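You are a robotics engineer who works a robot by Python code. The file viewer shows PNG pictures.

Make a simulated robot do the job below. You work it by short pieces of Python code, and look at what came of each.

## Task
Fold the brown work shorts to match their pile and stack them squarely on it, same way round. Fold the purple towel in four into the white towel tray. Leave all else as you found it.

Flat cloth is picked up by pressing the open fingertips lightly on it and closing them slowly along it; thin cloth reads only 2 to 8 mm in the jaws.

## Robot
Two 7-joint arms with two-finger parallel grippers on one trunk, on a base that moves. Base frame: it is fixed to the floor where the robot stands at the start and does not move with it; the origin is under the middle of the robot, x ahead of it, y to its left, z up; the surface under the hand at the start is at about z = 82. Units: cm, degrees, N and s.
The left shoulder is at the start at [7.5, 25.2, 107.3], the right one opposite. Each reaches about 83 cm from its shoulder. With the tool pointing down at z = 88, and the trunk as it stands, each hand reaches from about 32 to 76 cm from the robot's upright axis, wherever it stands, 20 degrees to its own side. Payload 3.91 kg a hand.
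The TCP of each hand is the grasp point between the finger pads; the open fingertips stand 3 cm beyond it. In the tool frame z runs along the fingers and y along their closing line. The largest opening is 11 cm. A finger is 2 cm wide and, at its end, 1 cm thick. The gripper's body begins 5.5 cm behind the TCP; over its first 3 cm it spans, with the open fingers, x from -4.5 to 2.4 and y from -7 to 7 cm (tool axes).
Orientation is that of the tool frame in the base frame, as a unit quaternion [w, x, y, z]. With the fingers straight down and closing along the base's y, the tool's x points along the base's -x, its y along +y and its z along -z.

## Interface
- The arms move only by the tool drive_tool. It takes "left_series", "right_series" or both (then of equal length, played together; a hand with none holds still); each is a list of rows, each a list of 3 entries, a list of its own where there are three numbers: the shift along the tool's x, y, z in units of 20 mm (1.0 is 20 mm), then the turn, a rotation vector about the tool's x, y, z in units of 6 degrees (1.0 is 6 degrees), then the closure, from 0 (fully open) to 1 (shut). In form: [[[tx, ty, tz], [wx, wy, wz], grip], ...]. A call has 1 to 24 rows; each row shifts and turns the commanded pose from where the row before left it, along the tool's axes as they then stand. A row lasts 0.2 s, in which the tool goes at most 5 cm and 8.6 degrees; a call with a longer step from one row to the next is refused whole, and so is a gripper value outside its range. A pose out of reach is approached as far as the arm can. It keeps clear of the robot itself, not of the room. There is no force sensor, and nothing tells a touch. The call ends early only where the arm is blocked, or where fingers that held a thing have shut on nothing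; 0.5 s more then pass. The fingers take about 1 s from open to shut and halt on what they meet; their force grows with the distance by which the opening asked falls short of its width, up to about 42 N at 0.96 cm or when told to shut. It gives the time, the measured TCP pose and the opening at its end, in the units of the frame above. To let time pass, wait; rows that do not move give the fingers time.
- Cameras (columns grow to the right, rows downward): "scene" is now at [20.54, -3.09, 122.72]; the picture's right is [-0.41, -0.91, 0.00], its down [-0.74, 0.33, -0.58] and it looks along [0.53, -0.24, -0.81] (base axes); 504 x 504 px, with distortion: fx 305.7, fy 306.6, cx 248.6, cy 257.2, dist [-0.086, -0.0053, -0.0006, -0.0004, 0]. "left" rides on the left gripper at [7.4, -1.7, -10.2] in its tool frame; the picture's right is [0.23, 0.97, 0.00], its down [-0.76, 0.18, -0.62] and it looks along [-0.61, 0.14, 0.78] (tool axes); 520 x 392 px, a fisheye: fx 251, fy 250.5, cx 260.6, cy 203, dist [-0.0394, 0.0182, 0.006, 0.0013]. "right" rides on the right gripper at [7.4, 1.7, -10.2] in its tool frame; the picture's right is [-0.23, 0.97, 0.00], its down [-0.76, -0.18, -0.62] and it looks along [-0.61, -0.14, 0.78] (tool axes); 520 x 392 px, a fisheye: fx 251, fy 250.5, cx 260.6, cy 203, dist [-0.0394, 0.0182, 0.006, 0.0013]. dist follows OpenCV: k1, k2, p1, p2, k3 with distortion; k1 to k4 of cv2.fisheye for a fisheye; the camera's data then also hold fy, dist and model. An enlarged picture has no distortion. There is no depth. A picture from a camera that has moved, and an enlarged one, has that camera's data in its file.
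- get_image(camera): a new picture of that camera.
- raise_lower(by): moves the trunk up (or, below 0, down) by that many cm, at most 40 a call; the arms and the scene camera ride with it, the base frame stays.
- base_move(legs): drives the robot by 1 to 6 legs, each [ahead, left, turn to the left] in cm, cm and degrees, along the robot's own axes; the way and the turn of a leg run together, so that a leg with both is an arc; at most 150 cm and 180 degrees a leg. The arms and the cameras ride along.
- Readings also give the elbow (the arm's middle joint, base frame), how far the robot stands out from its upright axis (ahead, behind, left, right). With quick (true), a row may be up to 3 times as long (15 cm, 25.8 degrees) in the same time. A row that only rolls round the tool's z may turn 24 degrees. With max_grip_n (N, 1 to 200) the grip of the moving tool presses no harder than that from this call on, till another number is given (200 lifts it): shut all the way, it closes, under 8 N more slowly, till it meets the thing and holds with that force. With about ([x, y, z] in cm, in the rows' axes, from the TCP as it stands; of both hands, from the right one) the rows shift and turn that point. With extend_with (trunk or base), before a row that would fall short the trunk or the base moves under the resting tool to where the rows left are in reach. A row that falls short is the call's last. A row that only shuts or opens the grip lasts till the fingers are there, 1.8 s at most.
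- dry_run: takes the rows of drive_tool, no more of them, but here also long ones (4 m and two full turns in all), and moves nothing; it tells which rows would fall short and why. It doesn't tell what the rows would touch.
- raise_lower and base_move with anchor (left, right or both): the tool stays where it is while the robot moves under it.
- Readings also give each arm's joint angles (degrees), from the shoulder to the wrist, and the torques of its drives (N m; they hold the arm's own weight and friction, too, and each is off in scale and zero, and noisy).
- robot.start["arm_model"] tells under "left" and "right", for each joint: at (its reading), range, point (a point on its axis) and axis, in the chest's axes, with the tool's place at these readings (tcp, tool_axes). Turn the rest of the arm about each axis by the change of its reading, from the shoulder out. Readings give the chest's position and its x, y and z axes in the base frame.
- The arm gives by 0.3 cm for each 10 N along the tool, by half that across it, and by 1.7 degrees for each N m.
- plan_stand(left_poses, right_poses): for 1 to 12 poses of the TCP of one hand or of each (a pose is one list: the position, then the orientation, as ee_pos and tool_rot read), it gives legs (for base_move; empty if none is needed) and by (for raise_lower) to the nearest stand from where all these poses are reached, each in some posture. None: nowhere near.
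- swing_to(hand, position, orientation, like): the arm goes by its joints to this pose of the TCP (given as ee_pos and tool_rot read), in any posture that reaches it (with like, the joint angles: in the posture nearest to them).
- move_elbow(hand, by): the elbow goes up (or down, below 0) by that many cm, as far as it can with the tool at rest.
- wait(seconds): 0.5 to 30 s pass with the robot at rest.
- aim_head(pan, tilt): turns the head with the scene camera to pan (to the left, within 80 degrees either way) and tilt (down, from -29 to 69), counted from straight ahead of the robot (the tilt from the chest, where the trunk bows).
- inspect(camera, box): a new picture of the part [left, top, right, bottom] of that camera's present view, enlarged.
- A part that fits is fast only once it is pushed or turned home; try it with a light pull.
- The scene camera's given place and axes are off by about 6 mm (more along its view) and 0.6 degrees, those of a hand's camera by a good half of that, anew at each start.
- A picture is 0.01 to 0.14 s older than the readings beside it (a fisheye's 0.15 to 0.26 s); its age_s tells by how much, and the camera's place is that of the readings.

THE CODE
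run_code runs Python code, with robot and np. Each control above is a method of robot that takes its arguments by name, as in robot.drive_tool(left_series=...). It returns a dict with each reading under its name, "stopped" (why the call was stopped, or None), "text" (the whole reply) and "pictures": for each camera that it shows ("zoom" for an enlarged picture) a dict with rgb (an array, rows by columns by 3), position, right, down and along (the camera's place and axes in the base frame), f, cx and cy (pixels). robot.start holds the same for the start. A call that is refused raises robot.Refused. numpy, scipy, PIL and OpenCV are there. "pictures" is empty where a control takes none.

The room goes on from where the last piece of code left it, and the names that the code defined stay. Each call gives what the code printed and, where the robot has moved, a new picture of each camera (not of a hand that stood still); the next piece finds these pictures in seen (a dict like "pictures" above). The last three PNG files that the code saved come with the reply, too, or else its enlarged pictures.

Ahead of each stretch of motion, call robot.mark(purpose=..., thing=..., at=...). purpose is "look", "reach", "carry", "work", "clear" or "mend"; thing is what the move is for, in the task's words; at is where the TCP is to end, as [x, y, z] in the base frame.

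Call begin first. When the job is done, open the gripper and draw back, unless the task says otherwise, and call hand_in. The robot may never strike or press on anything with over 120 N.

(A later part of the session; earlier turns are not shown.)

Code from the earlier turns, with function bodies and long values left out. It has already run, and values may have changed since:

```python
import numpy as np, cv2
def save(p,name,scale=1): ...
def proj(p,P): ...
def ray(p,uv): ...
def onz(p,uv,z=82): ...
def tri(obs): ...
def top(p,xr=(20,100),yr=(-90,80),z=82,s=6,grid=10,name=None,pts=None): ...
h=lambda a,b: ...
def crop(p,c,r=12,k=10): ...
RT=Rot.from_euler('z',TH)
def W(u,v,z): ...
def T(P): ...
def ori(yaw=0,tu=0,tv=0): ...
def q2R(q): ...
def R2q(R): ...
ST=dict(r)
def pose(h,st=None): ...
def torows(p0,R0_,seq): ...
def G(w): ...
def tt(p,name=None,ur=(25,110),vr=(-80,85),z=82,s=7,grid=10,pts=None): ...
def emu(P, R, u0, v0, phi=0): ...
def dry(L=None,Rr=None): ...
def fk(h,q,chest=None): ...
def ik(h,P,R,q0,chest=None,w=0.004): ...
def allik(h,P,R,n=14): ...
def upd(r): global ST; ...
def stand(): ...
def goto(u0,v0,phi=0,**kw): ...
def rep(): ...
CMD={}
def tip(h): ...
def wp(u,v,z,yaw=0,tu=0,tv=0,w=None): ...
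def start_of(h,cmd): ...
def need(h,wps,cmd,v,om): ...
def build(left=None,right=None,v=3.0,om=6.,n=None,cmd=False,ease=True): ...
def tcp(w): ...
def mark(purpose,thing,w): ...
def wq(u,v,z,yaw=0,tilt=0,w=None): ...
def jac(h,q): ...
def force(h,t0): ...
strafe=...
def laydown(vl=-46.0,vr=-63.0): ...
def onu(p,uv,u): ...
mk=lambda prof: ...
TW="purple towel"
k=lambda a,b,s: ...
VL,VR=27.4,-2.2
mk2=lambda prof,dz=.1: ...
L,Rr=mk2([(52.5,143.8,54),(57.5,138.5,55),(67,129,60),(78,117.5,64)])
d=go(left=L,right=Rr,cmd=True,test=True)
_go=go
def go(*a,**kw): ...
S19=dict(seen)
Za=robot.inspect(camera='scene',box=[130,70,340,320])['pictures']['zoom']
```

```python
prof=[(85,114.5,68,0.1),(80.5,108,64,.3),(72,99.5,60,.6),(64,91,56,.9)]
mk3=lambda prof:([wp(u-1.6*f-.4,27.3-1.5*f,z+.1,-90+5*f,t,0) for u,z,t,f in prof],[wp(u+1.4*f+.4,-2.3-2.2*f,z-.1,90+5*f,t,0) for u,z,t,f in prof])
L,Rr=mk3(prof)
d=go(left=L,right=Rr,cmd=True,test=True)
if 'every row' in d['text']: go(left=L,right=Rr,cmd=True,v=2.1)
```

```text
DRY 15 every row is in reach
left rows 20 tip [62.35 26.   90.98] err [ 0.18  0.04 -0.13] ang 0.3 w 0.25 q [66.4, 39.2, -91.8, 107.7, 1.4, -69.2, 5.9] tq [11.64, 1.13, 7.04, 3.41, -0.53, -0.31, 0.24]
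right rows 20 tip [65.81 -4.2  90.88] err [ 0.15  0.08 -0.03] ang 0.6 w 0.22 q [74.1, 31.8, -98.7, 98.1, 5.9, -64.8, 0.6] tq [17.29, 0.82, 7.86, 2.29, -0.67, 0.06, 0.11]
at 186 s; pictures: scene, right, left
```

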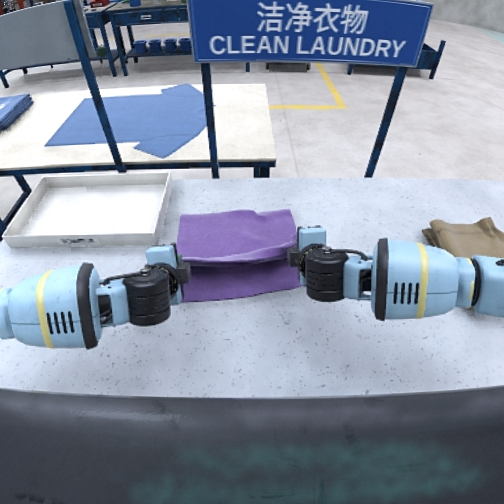

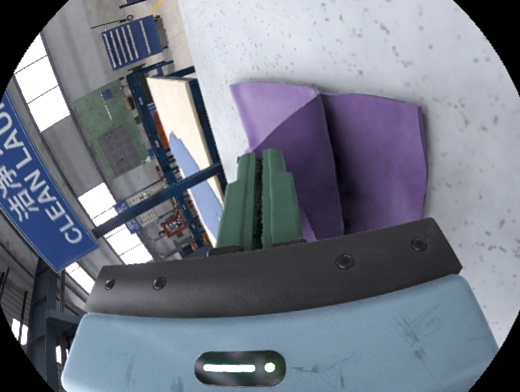

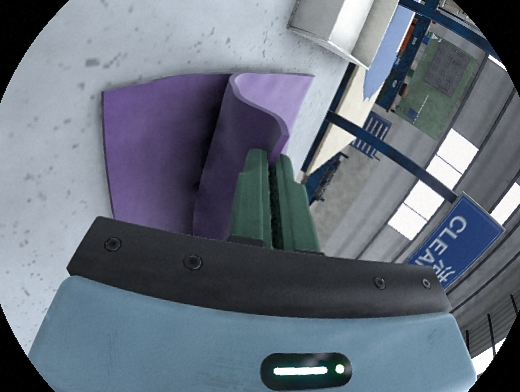

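```python
S20=dict(seen)
print('L corner',T(onz(S20['left'],[(103,91),(315,74)],82.5)),'R corner',T(onz(S20['right'],[(422,106),(230,84)],82.3)))
print(tri([(S20['right'],(422,106)),(S19['scene'],(309,284))]), T(tri([(S20['right'],(422,106)),(S19['scene'],(309,284))])[0]),T(tri([(S20['left'],(103,91)),(S19['scene'],(172,302))])[0]))
Za=robot.inspect(camera='scene',box=[160,190,320,320])['pictures']['zoom'];save(Za,'b.png',2)
Z5=robot.inspect(camera='right',box=[200,60,440,260])['pictures']['zoom'];save(Z5,'c.png',1.5)
```

```text
L corner [[56.25 28.61 82.5 ]
 [88.66 30.38 82.5 ]] R corner [[60.06 -7.22 82.3 ]
 [86.   -5.63 82.3 ]]
(array([ 58.85, -18.49,  79.86]), [0.39, 0.39]) [61.37 -6.28 79.86] [57.24 27.8  79.79]
at 186 s; pictures: b.png, c.png
```

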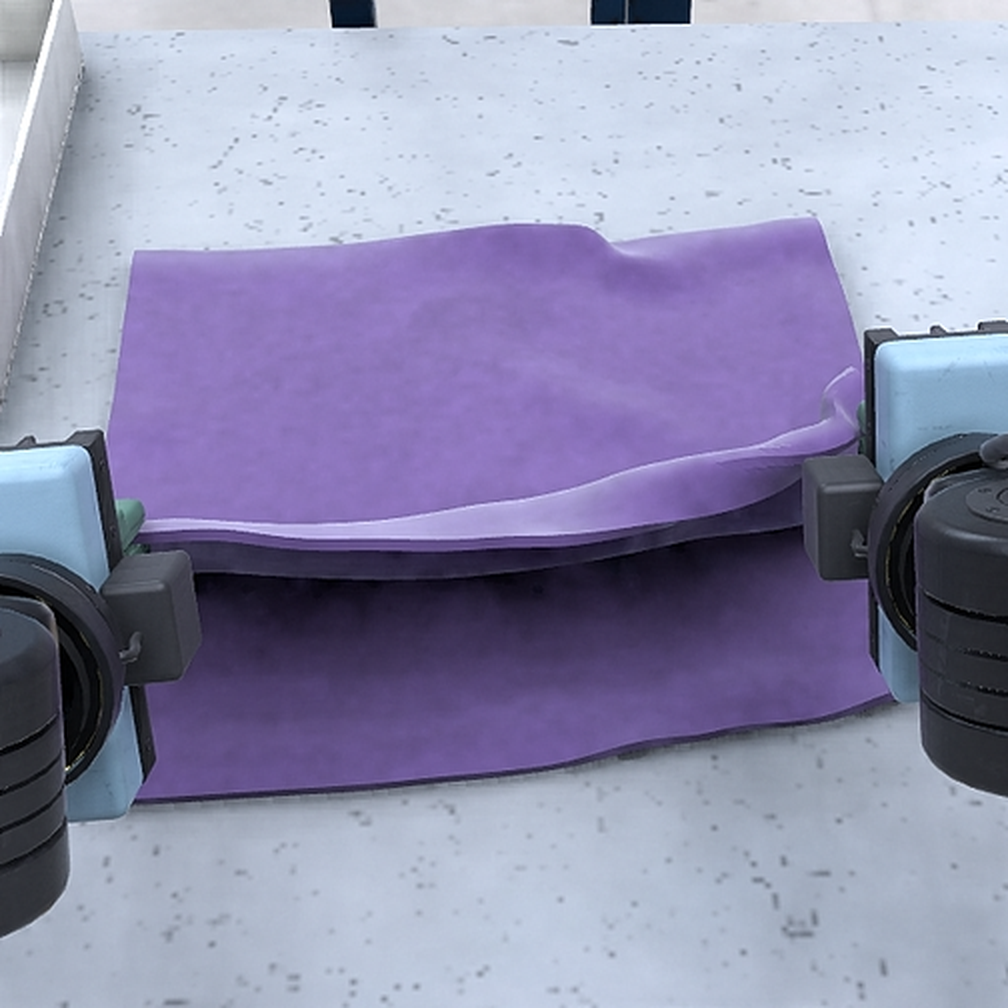

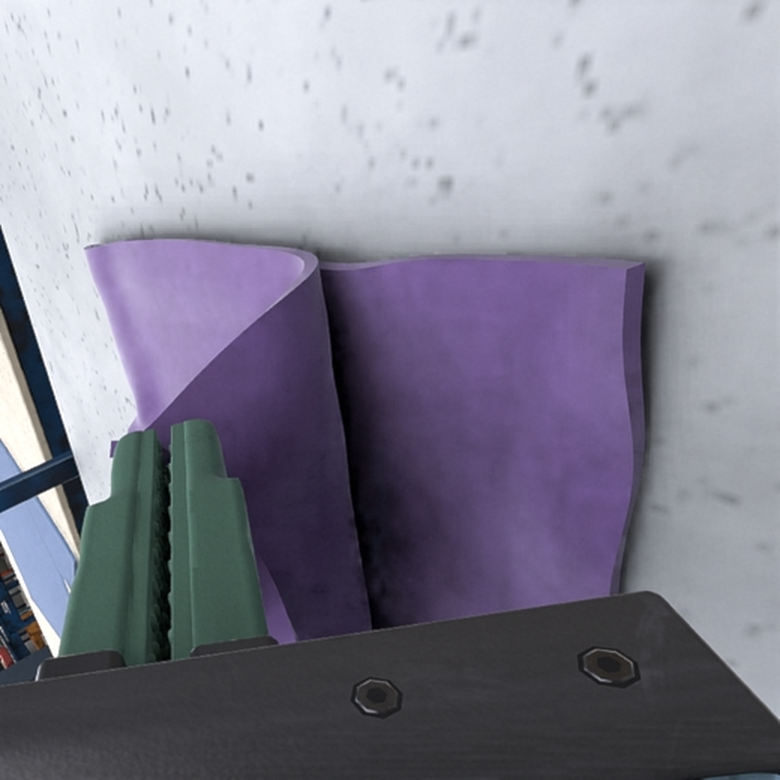

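```python
L=[wp(59.3,26.1,87,-84.5,53,0),wp(57.4,26.1,84.2,-84,51,0)];Rr=[wp(62.8,-4.6,86.8,95.5,53,0),wp(60.9,-4.8,83.9,96,51,0)]
d=go(left=L,right=Rr,cmd=True,test=True)
if 'every row' in d['text']: go(left=L,right=Rr,cmd=True,v=1.5)
Za=robot.inspect(camera='scene',box=[160,190,320,320])['pictures']['zoom'];save(Za,'b.png',2)
Z4=robot.inspect(camera='left',box=[130,50,370,250])['pictures']['zoom']
Z5=robot.inspect(camera='right',box=[160,50,400,250])['pictures']['zoom'];save(np.hstack([Z4['rgb'],Z5['rgb']]),'c.png',1.5)
```

```text
DRY 4 every row is in reach
left rows 7 tip [57.6  26.11 84.05] err [ 0.19  0.   -0.17] ang 0.4 w 0.25 q [59.7, 39.0, -94.7, 106.8, -2.3, -68.4, 10.7] tq [10.92, 1.97, 6.4, 3.54, -0.46, -0.27, 0.25]
right rows 7 tip [61.05 -4.63 83.85] err [ 0.14  0.16 -0.06] ang 0.4 w 0.22 q [67.4, 32.3, -101.1, 98.1, 3.0, -64.1, 1.9] tq [16.11, 1.38, 7.17, 2.79, -0.66, 0.02, 0.11]
at 188 s; pictures: scene, right, left, b.png, c.png
```

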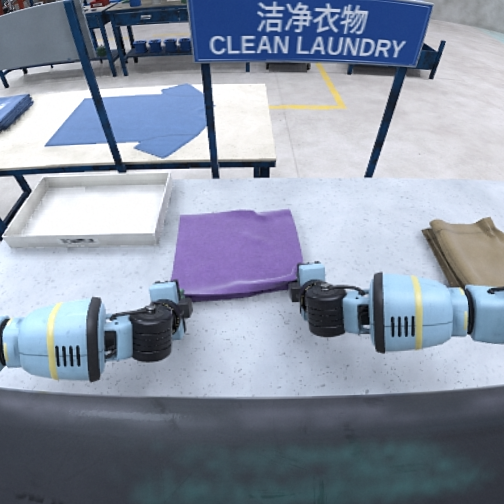

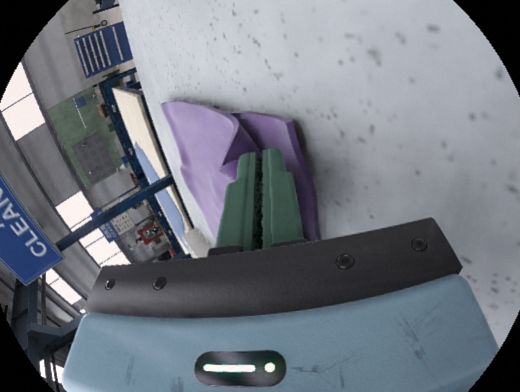

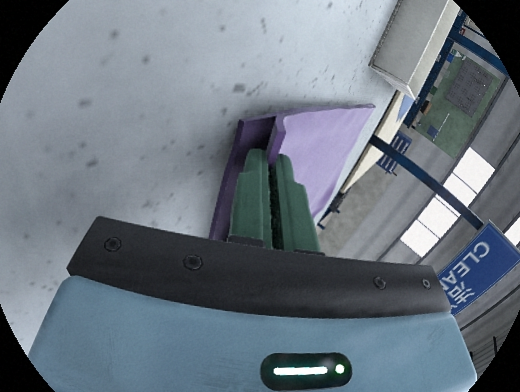

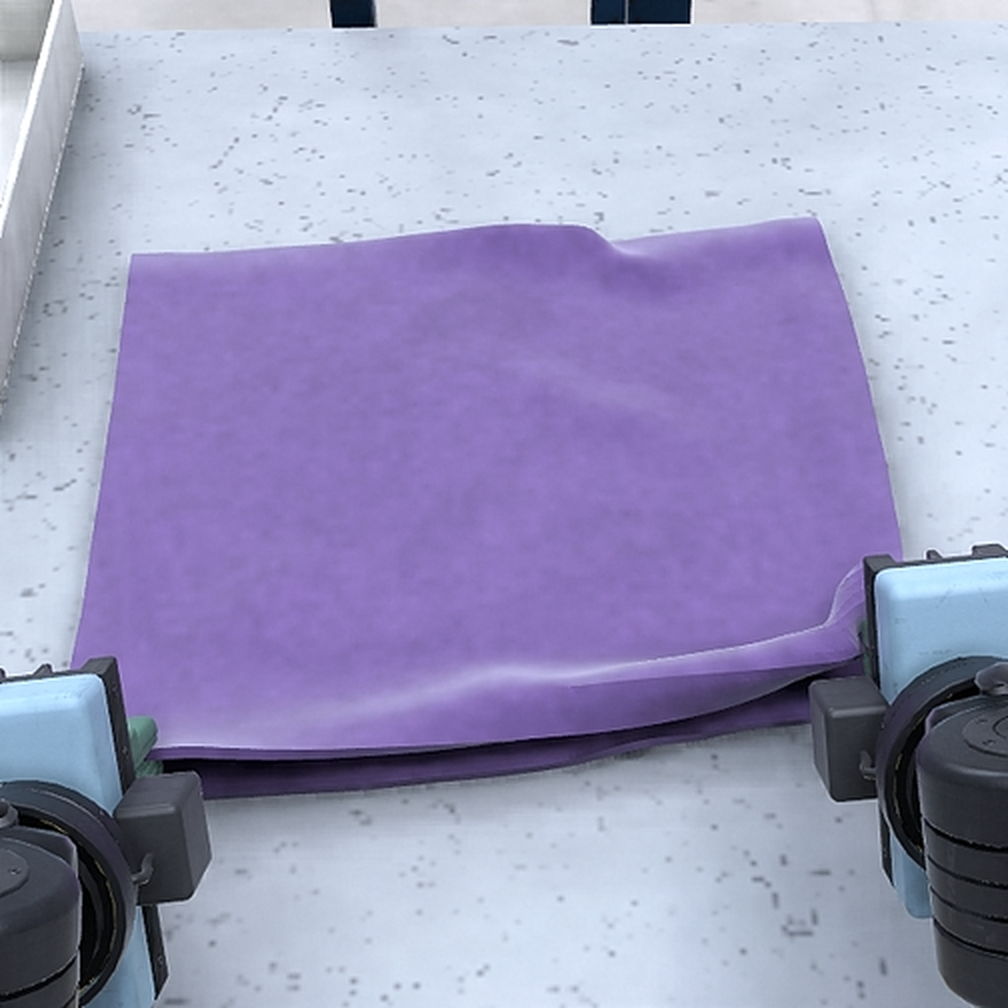

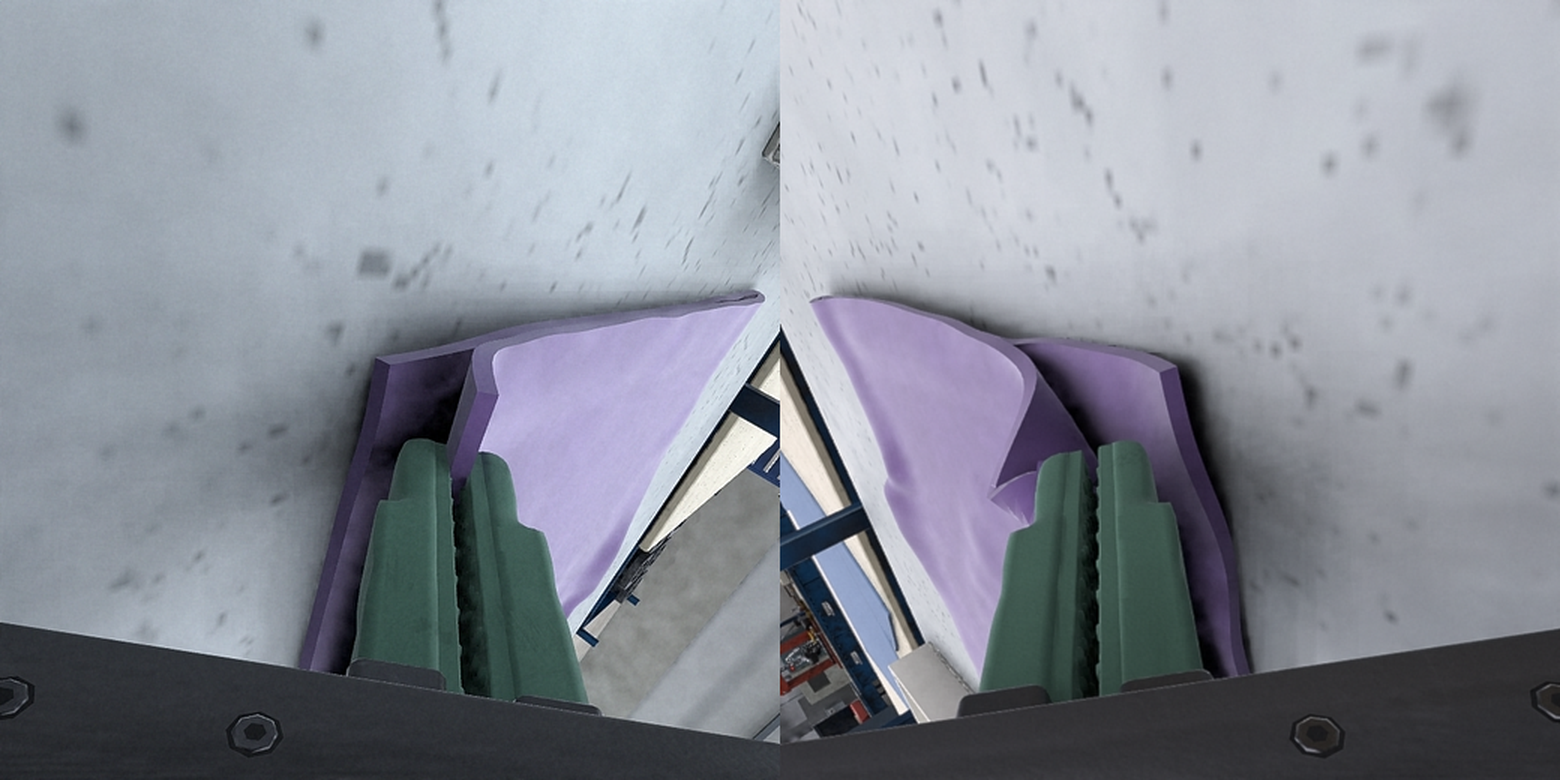

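```python
S21=dict(seen)
X,e=tri([(S21['right'],(294,121)),(S20['right'],(422,106))]);print('R',T(X),e)
X,e=tri([(S21['left'],(239,121)),(S20['left'],(103,91))]);print('L',T(X),e)
print(T(onz(S21['right'],[(294,121)],82.5)),T(onz(S21['left'],[(239,121)],82.6)))
Z5=robot.inspect(camera='right',box=[200,95,320,205])['pictures']['zoom'];save(Z5,'c.png',2)
```

```text
R [60.3  -7.   81.66] [0.03, 0.03]
L [56.26 28.55 82.46] [0.05, 0.05]
[[59.43 -7.41 82.5 ]] [[56.07 28.58 82.6 ]]
at 188 s; pictures: c.png
```

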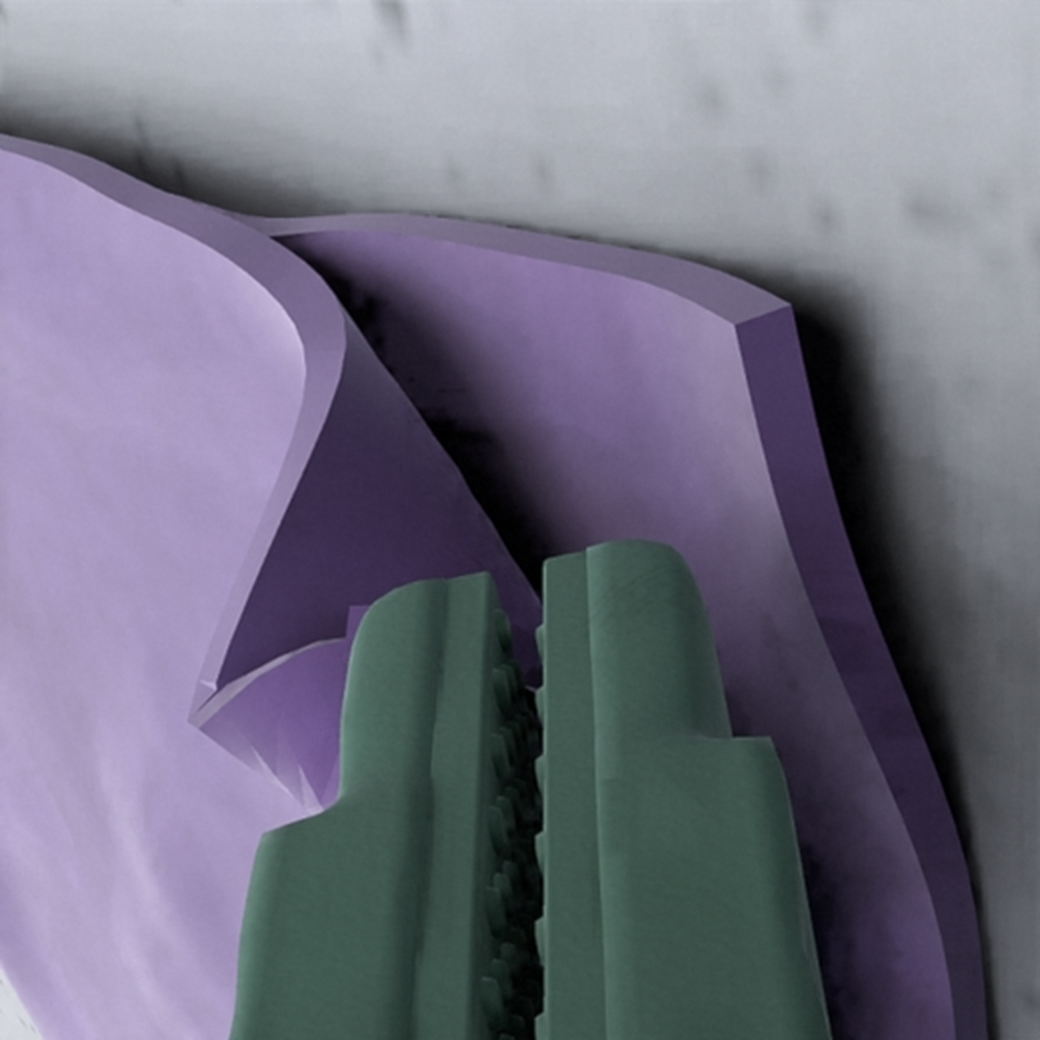

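```python
go(left=[wp(57.3,26.1,84.2,-84,51,0)],right=[wp(58.6,-6.1,83.7,96,51,0)],cmd=True,n=4)
Z5=robot.inspect(camera='right',box=[180,75,340,225])['pictures']['zoom'];save(Z5,'c.png',1.5)
Za=robot.inspect(camera='scene',box=[160,190,320,320])['pictures']['zoom'];save(Za,'b.png',1.5)
```

```text
left rows 4 tip [57.53 25.93 84.13] err [ 0.21 -0.15 -0.09] ang 0.6 w 0.25 q [59.7, 39.0, -94.7, 107.1, -2.4, -68.3, 10.7] tq [10.63, 5.68, 6.51, 2.65, -0.4, -0.92, 0.21]
right rows 4 tip [58.7  -5.74 83.6 ] err [ 0.1   0.33 -0.1 ] ang 0.6 w 0.22 q [66.9, 35.4, -102.7, 103.0, 0.7, -65.6, 3.9] tq [14.96, 4.9, 6.76, 1.95, -0.6, -0.97, 0.12]
at 189 s; pictures: scene, right, c.png, b.png
```

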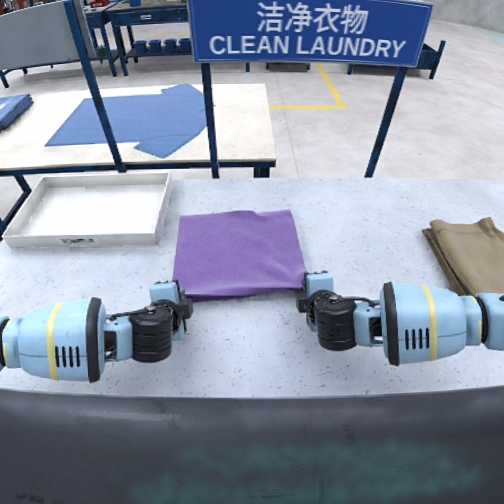

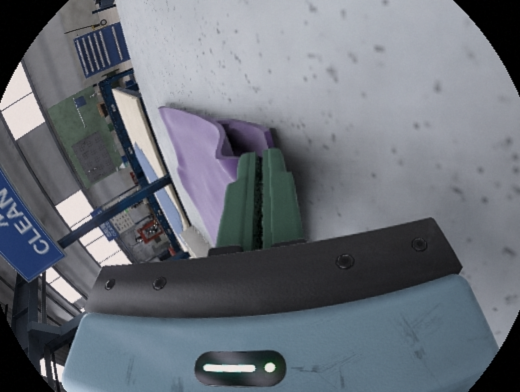

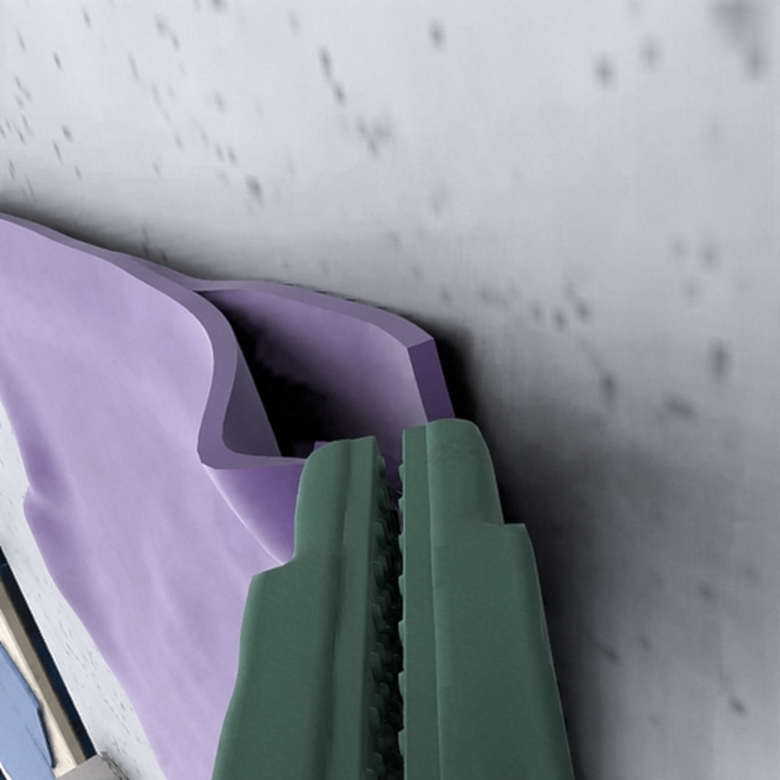

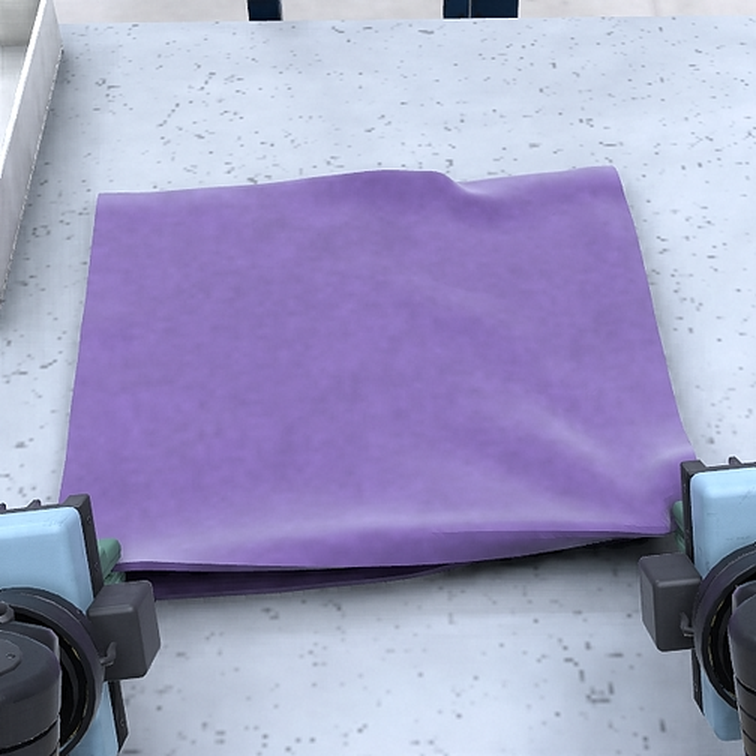

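```python
mark("clear",TW,wp(50,10,94,90,20))
go(left=[wp(57.3,26.1,84.2,-84,51,0,0),wp(58.1,26.2,85.3,-84,51,0,3.2)],right=[wp(58.7,-5.5,83.7,96,51,0,0),wp(59.5,-5.4,84.8,96,51,0,3.2)],cmd=True,n=5,ease=False)
L=[wp(53.5,26,85.4,-84,47,0,3.2),wp(51,27,90,-84,35,0,5),wp(51,29,98,-80,20,0,7)];Rr=[wp(55,-5.8,84.9,96,47,0,3.2),wp(52.5,-7,90,94,35,0,5),wp(52,-9,98,85,20,0,7)]
d=go(left=L,right=Rr,cmd=True,test=True)
if 'every row' in d['text']: go(left=L,right=Rr,cmd=True,v=2.2,om=4.5)
Za=robot.inspect(camera='scene',box=[160,190,320,320])['pictures']['zoom'];save(Za,'b.png',2)
```

```text
left rows 5 tip [58.29 26.25 85.15] err [ 0.17  0.06 -0.17] ang 0.3 w 3.19 q [60.8, 39.5, -93.8, 107.5, -0.7, -68.4, 9.7] tq [11.36, 0.87, 6.66, 3.56, -0.59, -0.31, 0.23]
right rows 5 tip [59.63 -5.23 84.67] err [ 0.12  0.16 -0.14] ang 0.4 w 3.19 q [68.0, 34.4, -101.7, 102.5, 2.7, -66.5, 2.5] tq [16.2, 1.98, 7.59, 3.0, -0.68, -0.04, 0.09]
DRY 8 every row is in reach
left rows 10 tip [51.14 28.99 97.88] err [ 0.13 -0.01 -0.12] ang 0.2 w 7.08 q [78.1, 48.4, -81.1, 123.1, 56.7, -86.6, -5.8] tq [10.84, 0.34, 7.06, 1.86, -0.34, -0.16, 0.26]
right rows 10 tip [52.07 -8.96 97.89] err [ 0.06  0.02 -0.11] ang 0.4 w 7.08 q [85.0, 46.3, -88.6, 119.9, 59.3, -81.6, -10.1] tq [15.97, 1.07, 8.52, 1.3, -0.28, 0.06, 0.18]
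at 193 s; pictures: scene, right, left, b.png
```

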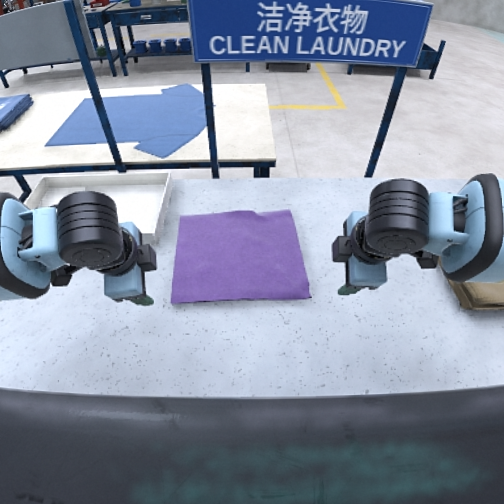

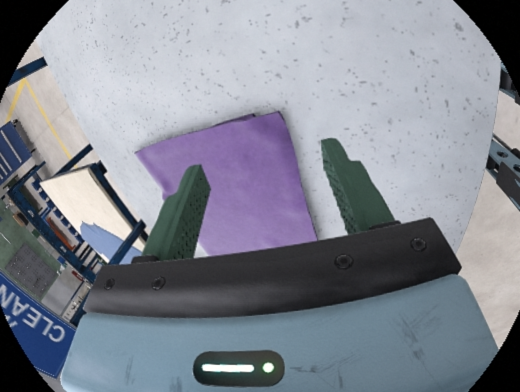

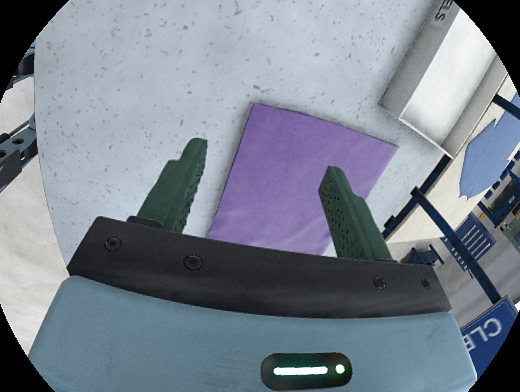

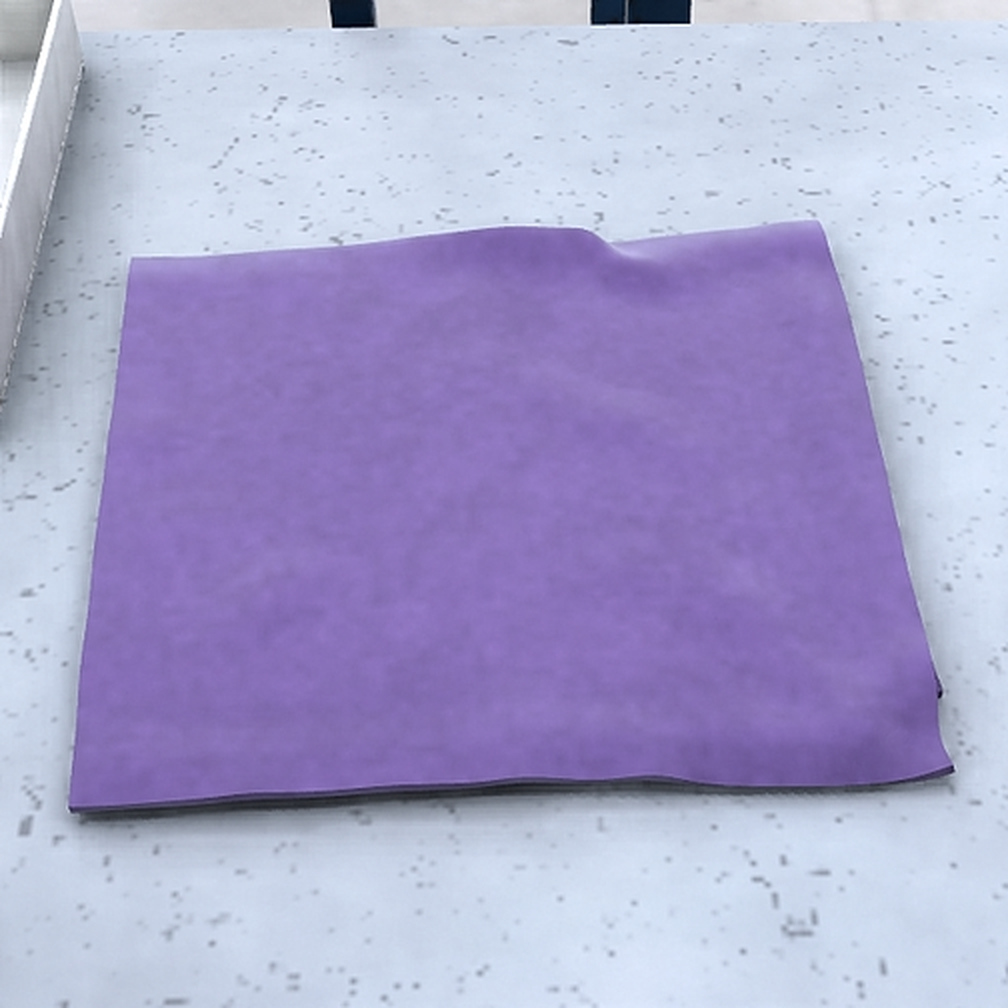

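```python
S22=dict(seen)
print(T(onz(Za,[k(71,808,2),k(953,770,2),k(941,693,2),k(131,258,2),k(820,222,2)],82.6)))
Z5=robot.inspect(camera='right',box=[125,80,305,200])['pictures']['zoom'];save(Z5,'c.png',2)
a=tt(S22['scene'],ur=(50,95),vr=(-12,35),s=11,grid=5,z=82.6);b=tt(S22['left'],ur=(50,95),vr=(-12,35),s=11,grid=5,z=83);c=tt(S22['right'],ur=(50,95),vr=(-12,35),s=11,grid=5,z=82.5)
save(np.hstack([a,b,c]),'a.png')
```

```text
[[54.81 27.22 82.6 ]
 [56.   -5.5  82.6 ]
 [59.49 -5.55 82.6 ]
 [84.73 28.91 82.6 ]
 [86.81 -3.67 82.6 ]]
at 193 s; pictures: c.png, a.png
```

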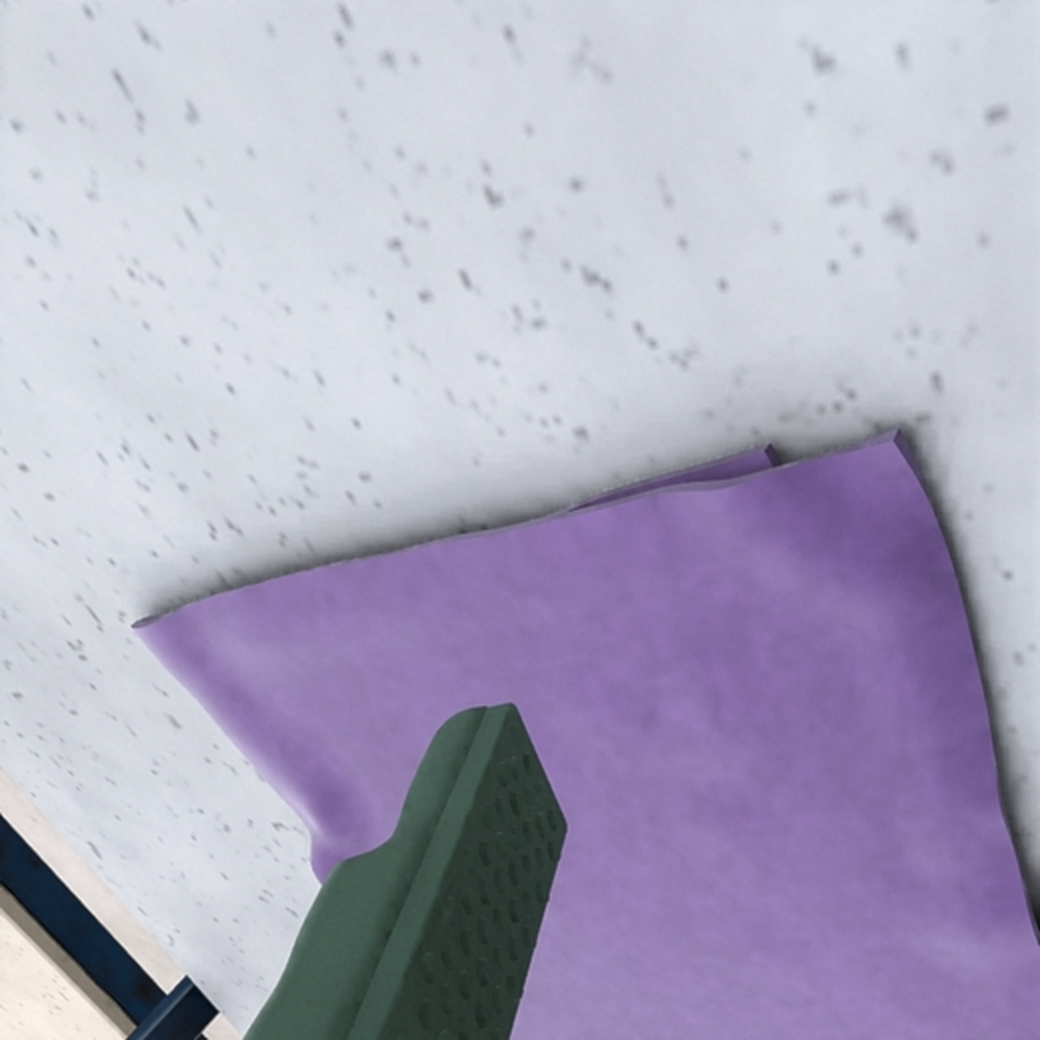

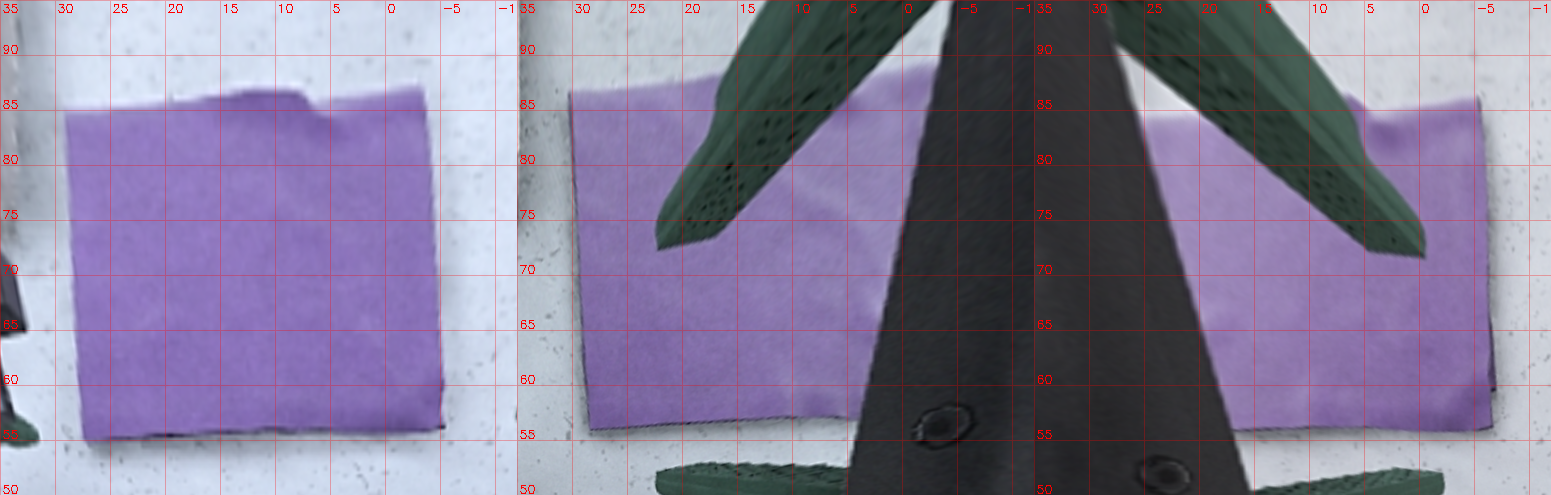

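```python
mark("reach",TW,wp(59.5,11.1,82.6,3))
upd(robot.raise_lower(by=-17.5,anchor='both')); rep(); print(ST['stands out'],ST['trunk travel left (down, up)'])
for h_ in CMD: CMD[h_]=pose(h_)
ps=lambda ws:[[*[float(a) for a in tcp(w)],*R2q(w[1])] for w in ws]
print(robot.plan_stand(left_poses=ps([wp(95,66,99,-90,40),wp(82,66,85,-90,40)]),right_poses=ps([wp(95,44,99,-90,40),wp(82,44,85,-90,40)]))['text'])
print(robot.plan_stand(left_poses=ps([wp(59.5,11,82.5)]),right_poses=ps([wp(81.5,12.4,82.5)]))['text'])
```

```text
left [ 50.07  29.02 100.71] z [ 0.35  0.   -0.94] y [0.92 0.17 0.34] w 7.08 [114.1, 46.1, -56.7, 134.8, 84.5, -112.3, 2.6] elb [ 41.2   56.94 105.6 ]
right [ 51.08  -8.96 100.76] z [ 0.34  0.01 -0.94] y [-0.94  0.09 -0.34] w 7.08 [120.9, 46.2, -65.3, 131.4, 85.3, -105.7, -4.1] elb [ 40.24 -37.77 108.21]
t 196.7 stand (np.float64(8.19), np.float64(9.89), np.float64(-0.4)) chest [ 14.05   9.84 108.3 ]
[48.0, 31.0, 55.0, 54.0] [-33.7, 17.8]
legs: [[15.0, 37.5, 0.0]]
by: 0.0
legs: [[15.0, 7.5, 0.0], [0.0, 0.0, 15.0]]
by: 10.0
at 197 s; pictures: scene
```

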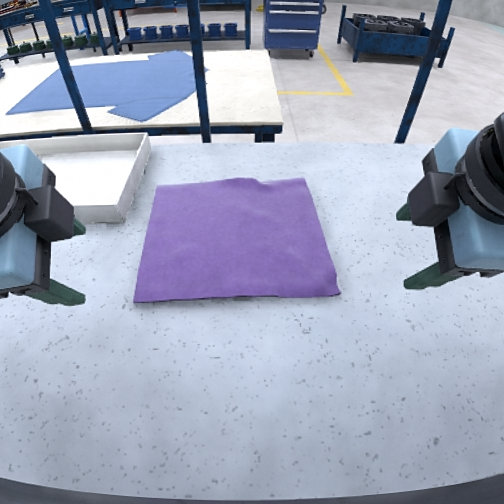

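```python
S23=dict(seen)
c=T(onz(S23['scene'],[(134,301),(341,294),(157,185),(303,178)],82.7));print(c)
goto(20.5,14)
for h_ in CMD: CMD[h_]=pose(h_)
L=[wp(61,22,94,-35,8,0,8),wp(59.5,11.3,88,3,-3,0,8)];Rr=[wp(75,2,95,45,14,0,8),wp(81.3,12.3,88,3,10,0,8)]
d=go(left=L,right=Rr,test=True,om=7)
```

```text
[[55.26 27.23 82.7 ]
 [56.14 -5.41 82.7 ]
 [84.85 28.95 82.7 ]
 [86.85 -3.34 82.7 ]]
stand (np.float64(20.63), np.float64(13.88), np.float64(-0.5)) t 198.3
DRY 14 every row is in reach
at 198 s; pictures: scene, right, left
```

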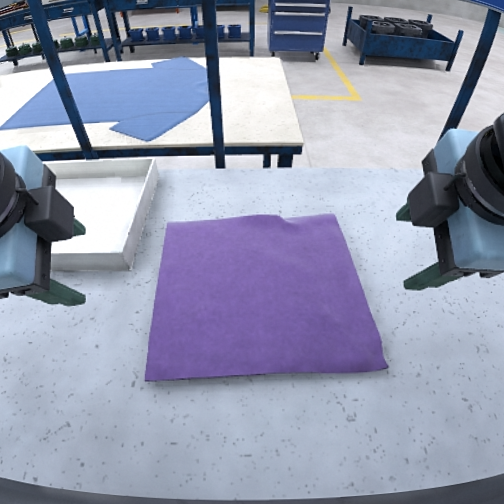

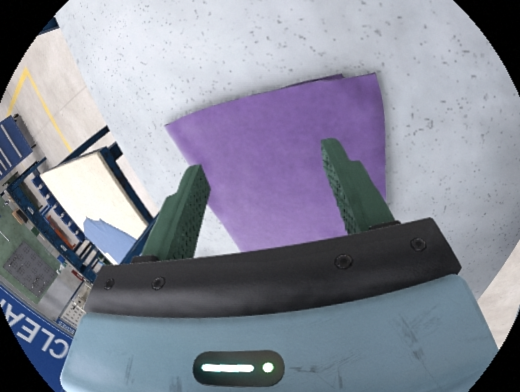

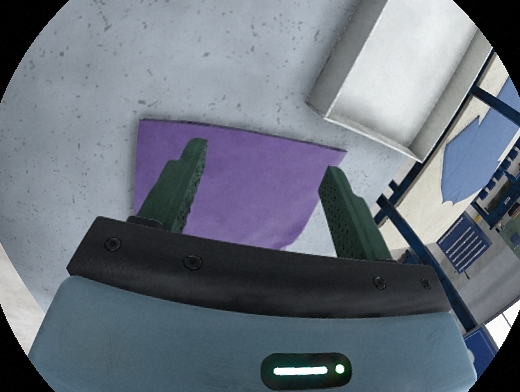

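```python
print(T(onz(seen['scene'],[(145,380),(388,367),(167,222),(333,213)],82.7)))
go(left=L,right=Rr,om=7,v=3)
```

```text
[[55.2  27.3  82.7 ]
 [56.43 -5.42 82.7 ]
 [85.17 29.03 82.7 ]
 [87.4  -3.52 82.7 ]]
left rows 14 tip [59.55 11.27 88.03] err [ 0.05 -0.02  0.03] ang 0.2 w 7.98 q [123.1, 10.9, -87.2, 107.2, 95.4, -92.0, 100.2] tq [12.3, -0.57, 8.05, 0.11, 0.27, -0.28, 0.19]
right rows 14 tip [81.23 12.29 88.02] err [-0.05 -0.01  0.03] ang 0.4 w 7.98 q [115.9, 7.9, -77.2, 72.6, 72.3, -95.4, 58.4] tq [20.3, 0.92, 7.77, 1.47, -0.21, 0.21, 0.14]
at 202 s; pictures: scene, right, left
```

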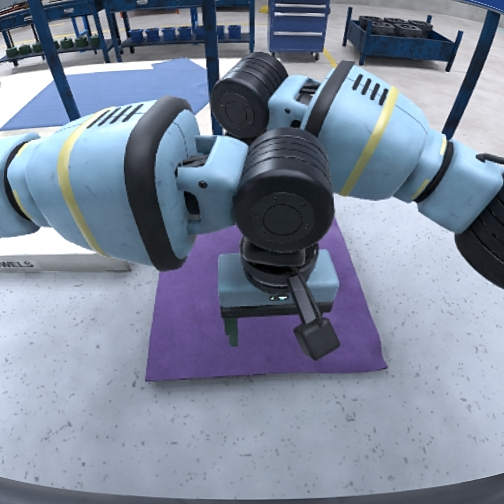

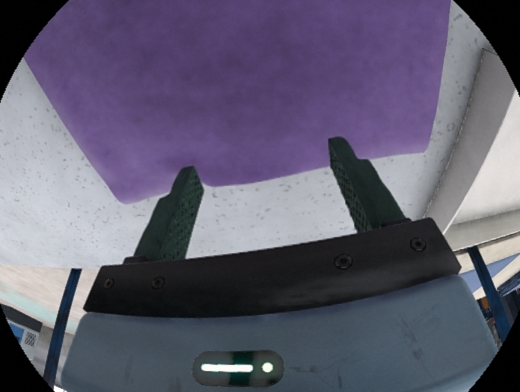

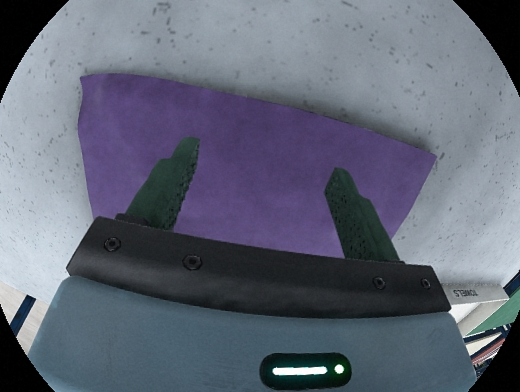

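```python
S24=dict(seen)
def edges(p,us,z):
    out=[]
    for u in us:
        vs=np.arange(-15,40,.05); uv=proj(p,RT.apply(np.c_[np.full(len(vs),u),vs,np.full(len(vs),z)])).astype(np.float32)
        c=cv2.remap(p['rgb'],uv[None,:,0],uv[None,:,1],cv2.INTER_LINEAR)[0].astype(float)
        m=((c[:,0]+c[:,2])/2-c[:,1])/(c.sum(1)/3+8)>.16
        if m.any(): out.append((u,round(vs[m][-1],2),round(vs[m][0],2),round((vs[m][-1]+vs[m][0])/2,2)))
    return np.array(out)
print(edges(S24['left'],[58,60,62,64,66],82.8));print(edges(S24['right'],[76,78,80,82,84],82.4))
ims=[]
for h_ in('left','right'):
    p,R=pose(h_);w=ST[h_+'_grip_width']/2; P=[p+R.apply([x,s*w,3]) for x in(-1,1) for s in(-1,1)]
    im=cv2.resize(S24[h_]['rgb'][100:230,150:390],None,fx=3,fy=3,interpolation=cv2.INTER_CUBIC)
    for a,b in proj(S24[h_],P): cv2.circle(im,(int((a-150+.5)*3),int((b-100+.5)*3)),2,(255,255,0),-1)
    ims.append(im)
save(np.hstack(ims),'a.png')
a=tt(S24['left'],ur=(50,95),vr=(-12,35),s=12,grid=5,z=82.8);b=tt(S24['right'],ur=(50,95),vr=(-12,35),s=12,grid=5,z=82.4)
save(np.hstack([a,b]),'b.png')
```

```text
[[58.   28.6  -5.1  11.75]
 [60.   28.85 -5.2  11.83]
 [62.   29.15 -5.6  11.78]
 [64.   29.2  -5.35 11.93]
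 [66.   29.3  -5.1  12.1 ]]
[[76.   28.3  -5.1  11.6 ]
 [78.   28.3  -5.   11.65]
 [80.   28.4  -4.9  11.75]
 [82.   28.5  -4.85 11.83]
 [84.   28.55 -4.75 11.9 ]]
at 202 s; pictures: a.png, b.png
```

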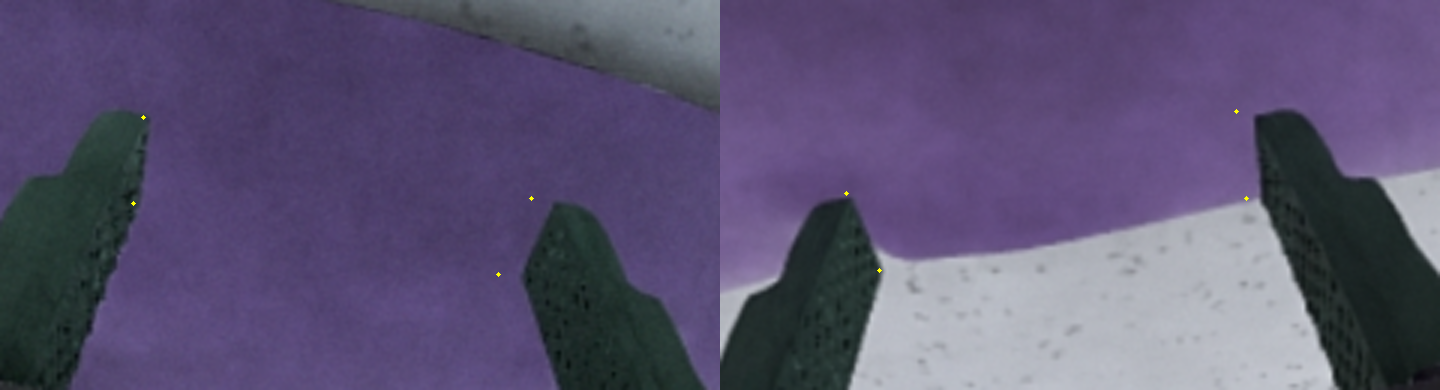

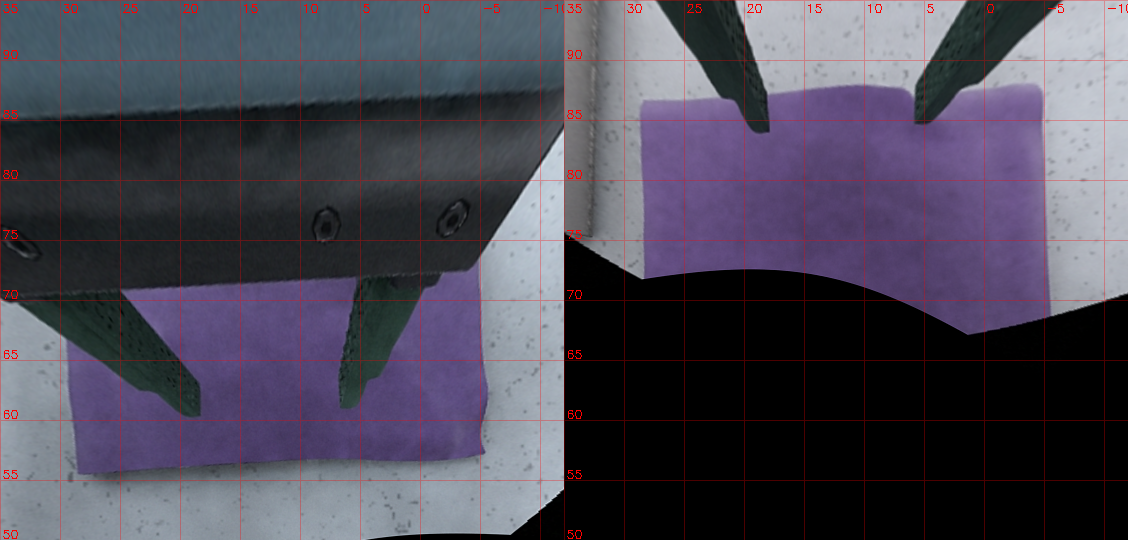

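```python
L=[wp(60,11.4,85,3,-3,0,7),wp(60,11.4,82.3,3,-3,0,7)];Rr=[wp(82.2,11.85,85,2,10,0,7),wp(82.2,11.85,81.9,2,10,0,7)]
d=go(left=L,right=Rr,cmd=True,test=True)
if 'every row' in d['text']:
    go(left=L,right=Rr,cmd=True,v=1.5)
    go(left=[wp(60,11.4,82.3,3,-3,0,0)],right=[wp(82.2,11.85,81.9,2,10,0,0)],n=12,cmd=True,ease=False)
```

```text
DRY 4 every row is in reach
left rows 6 tip [60.14 11.42 82.77] err [0.13 0.03 0.47] ang 0.3 w 7.0 q [119.3, 11.2, -91.9, 106.4, 89.9, -87.9, 99.0] tq [10.48, -1.46, 5.48, 0.58, 0.07, -0.03, 0.2]
right rows 6 tip [82.15 11.79 82.22] err [-0.05 -0.07  0.32] ang 0.3 w 6.97 q [112.1, 8.3, -80.6, 70.5, 69.8, -89.3, 57.8] tq [17.9, -1.01, 6.05, 1.33, 0.13, 0.22, 0.15]
left rows 12 tip [60.11 11.31 82.84] err [ 0.08 -0.09  0.54] ang 0.7 w 0.92 q [119.4, 11.0, -91.8, 106.6, 89.6, -88.2, 99.4] tq [9.18, -2.31, 5.44, 1.49, 0.39, 0.1, 0.2]
right rows 12 tip [82.09 11.85 82.29] err [-0.11  0.    0.39] ang 0.1 w 1.01 q [112.1, 8.1, -80.4, 70.4, 69.7, -89.6, 58.1] tq [17.42, -0.62, 5.66, 0.68, -0.21, 0.38, 0.23]
at 208 s; pictures: scene, right, left
```

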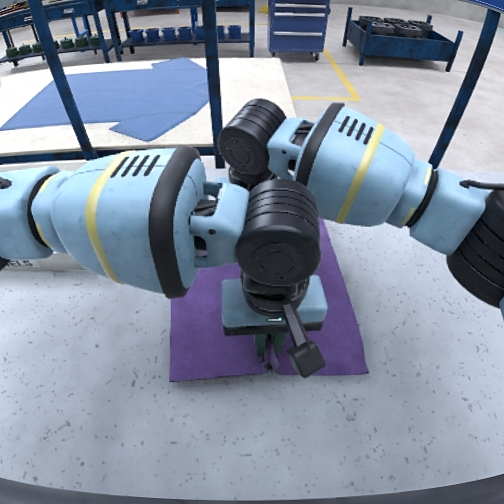

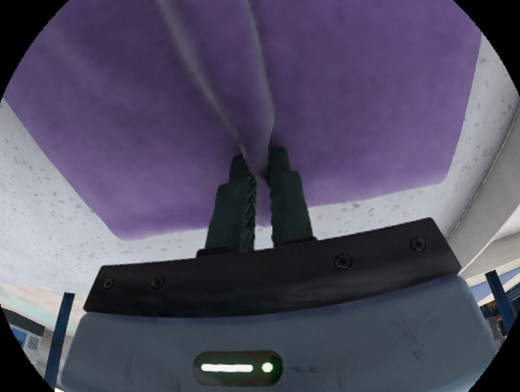

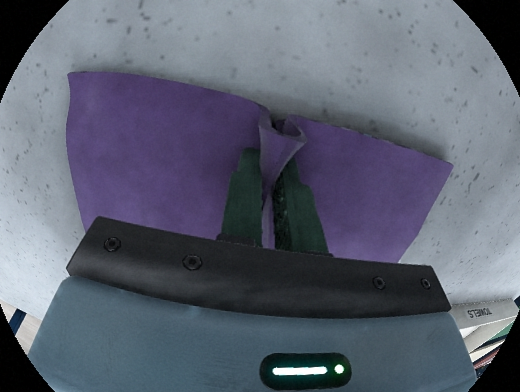

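```python
def pair(cu,cv,z,ang,tl,tr,d=11.05):
    a=np.radians(ang); e=np.array([np.cos(a),np.sin(a)])*d   # from the centre to the right (far) hand
    return wp(cu-e[0],cv-e[1],z+.2,ang+(1.8 if ang>-10 else 0),tl,0), wp(cu+e[0],cv+e[1],z-.2,ang+(.8 if ang>-10 else 0),tr,0)
PP=[pair(71.1,11.6,90,1.2,-3,10),pair(71.1,12,98.5,-4,0,11),pair(73,14.5,101.5,-25,8,15),pair(77,18,102.5,-48,17,21),pair(83,21.5,102.5,-70,28,30),pair(91.5,24.8,102.5,-90,42,42)]
L=[p[0] for p in PP];Rr=[p[1] for p in PP]
mark("carry",TW,wp(82,55.4,85,-90,40))
d=go(left=L,right=Rr,cmd=True,test=True)
```

```text
DRY 24 every row is in reach
at 208 s; pictures: scene
```

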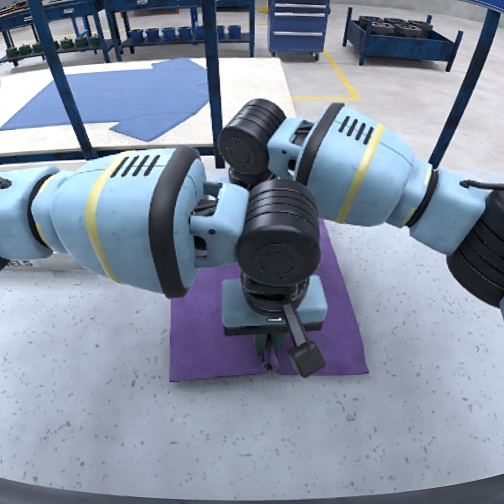

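```python
go(left=L[:3],right=Rr[:3],cmd=True,v=2.0,om=5)
if min(ST['left_grip_width'],ST['right_grip_width'])>0.4:
    go(left=L[3:],right=Rr[3:],cmd=True,v=2.6,om=5.5)
    if min(ST['left_grip_width'],ST['right_grip_width'])>0.4:
        strafe(30.3,0.3)
```

```text
left rows 15 tip [ 63.02  19.16 101.77] err [ 0.03 -0.01  0.07] ang 0.3 w 0.9 q [137.5, 23.1, -77.7, 112.0, 102.6, -101.4, 66.8] tq [12.9, -1.89, 7.24, -1.32, 0.02, -0.24, 0.0]
right rows 15 tip [ 83.01   9.83 101.33] err [-0.   -0.    0.03] ang 0.1 w 0.81 q [127.9, 8.8, -71.3, 69.5, 75.7, -102.8, 82.0] tq [20.46, 0.84, 7.53, 0.29, -0.25, 0.23, 0.26]
left rows 15 tip [ 91.58  35.89 102.75] err [0.08 0.03 0.05] ang 0.1 w 0.9 q [132.5, 38.8, -85.7, 88.2, 65.5, -74.6, -37.6] tq [15.03, -2.72, 7.7, -0.07, -0.66, 0.07, 0.09]
right rows 15 tip [ 91.44  13.73 102.29] err [-0.06 -0.03 -0.01] ang 0.2 w 0.78 q [123.4, 4.2, -71.2, 69.1, 47.8, -87.3, 148.6] tq [21.18, 1.53, 7.65, 1.5, -0.71, 0.52, 0.29]
stand (np.float64(20.85), np.float64(45.4), np.float64(-0.1)) t 218.4
{'left': (array([ 91.69,  67.46, 102.73]), 0.9), 'right': (array([ 91.67,  45.3 , 102.27]), 0.78)}
at 218 s; pictures: scene, right, left
```

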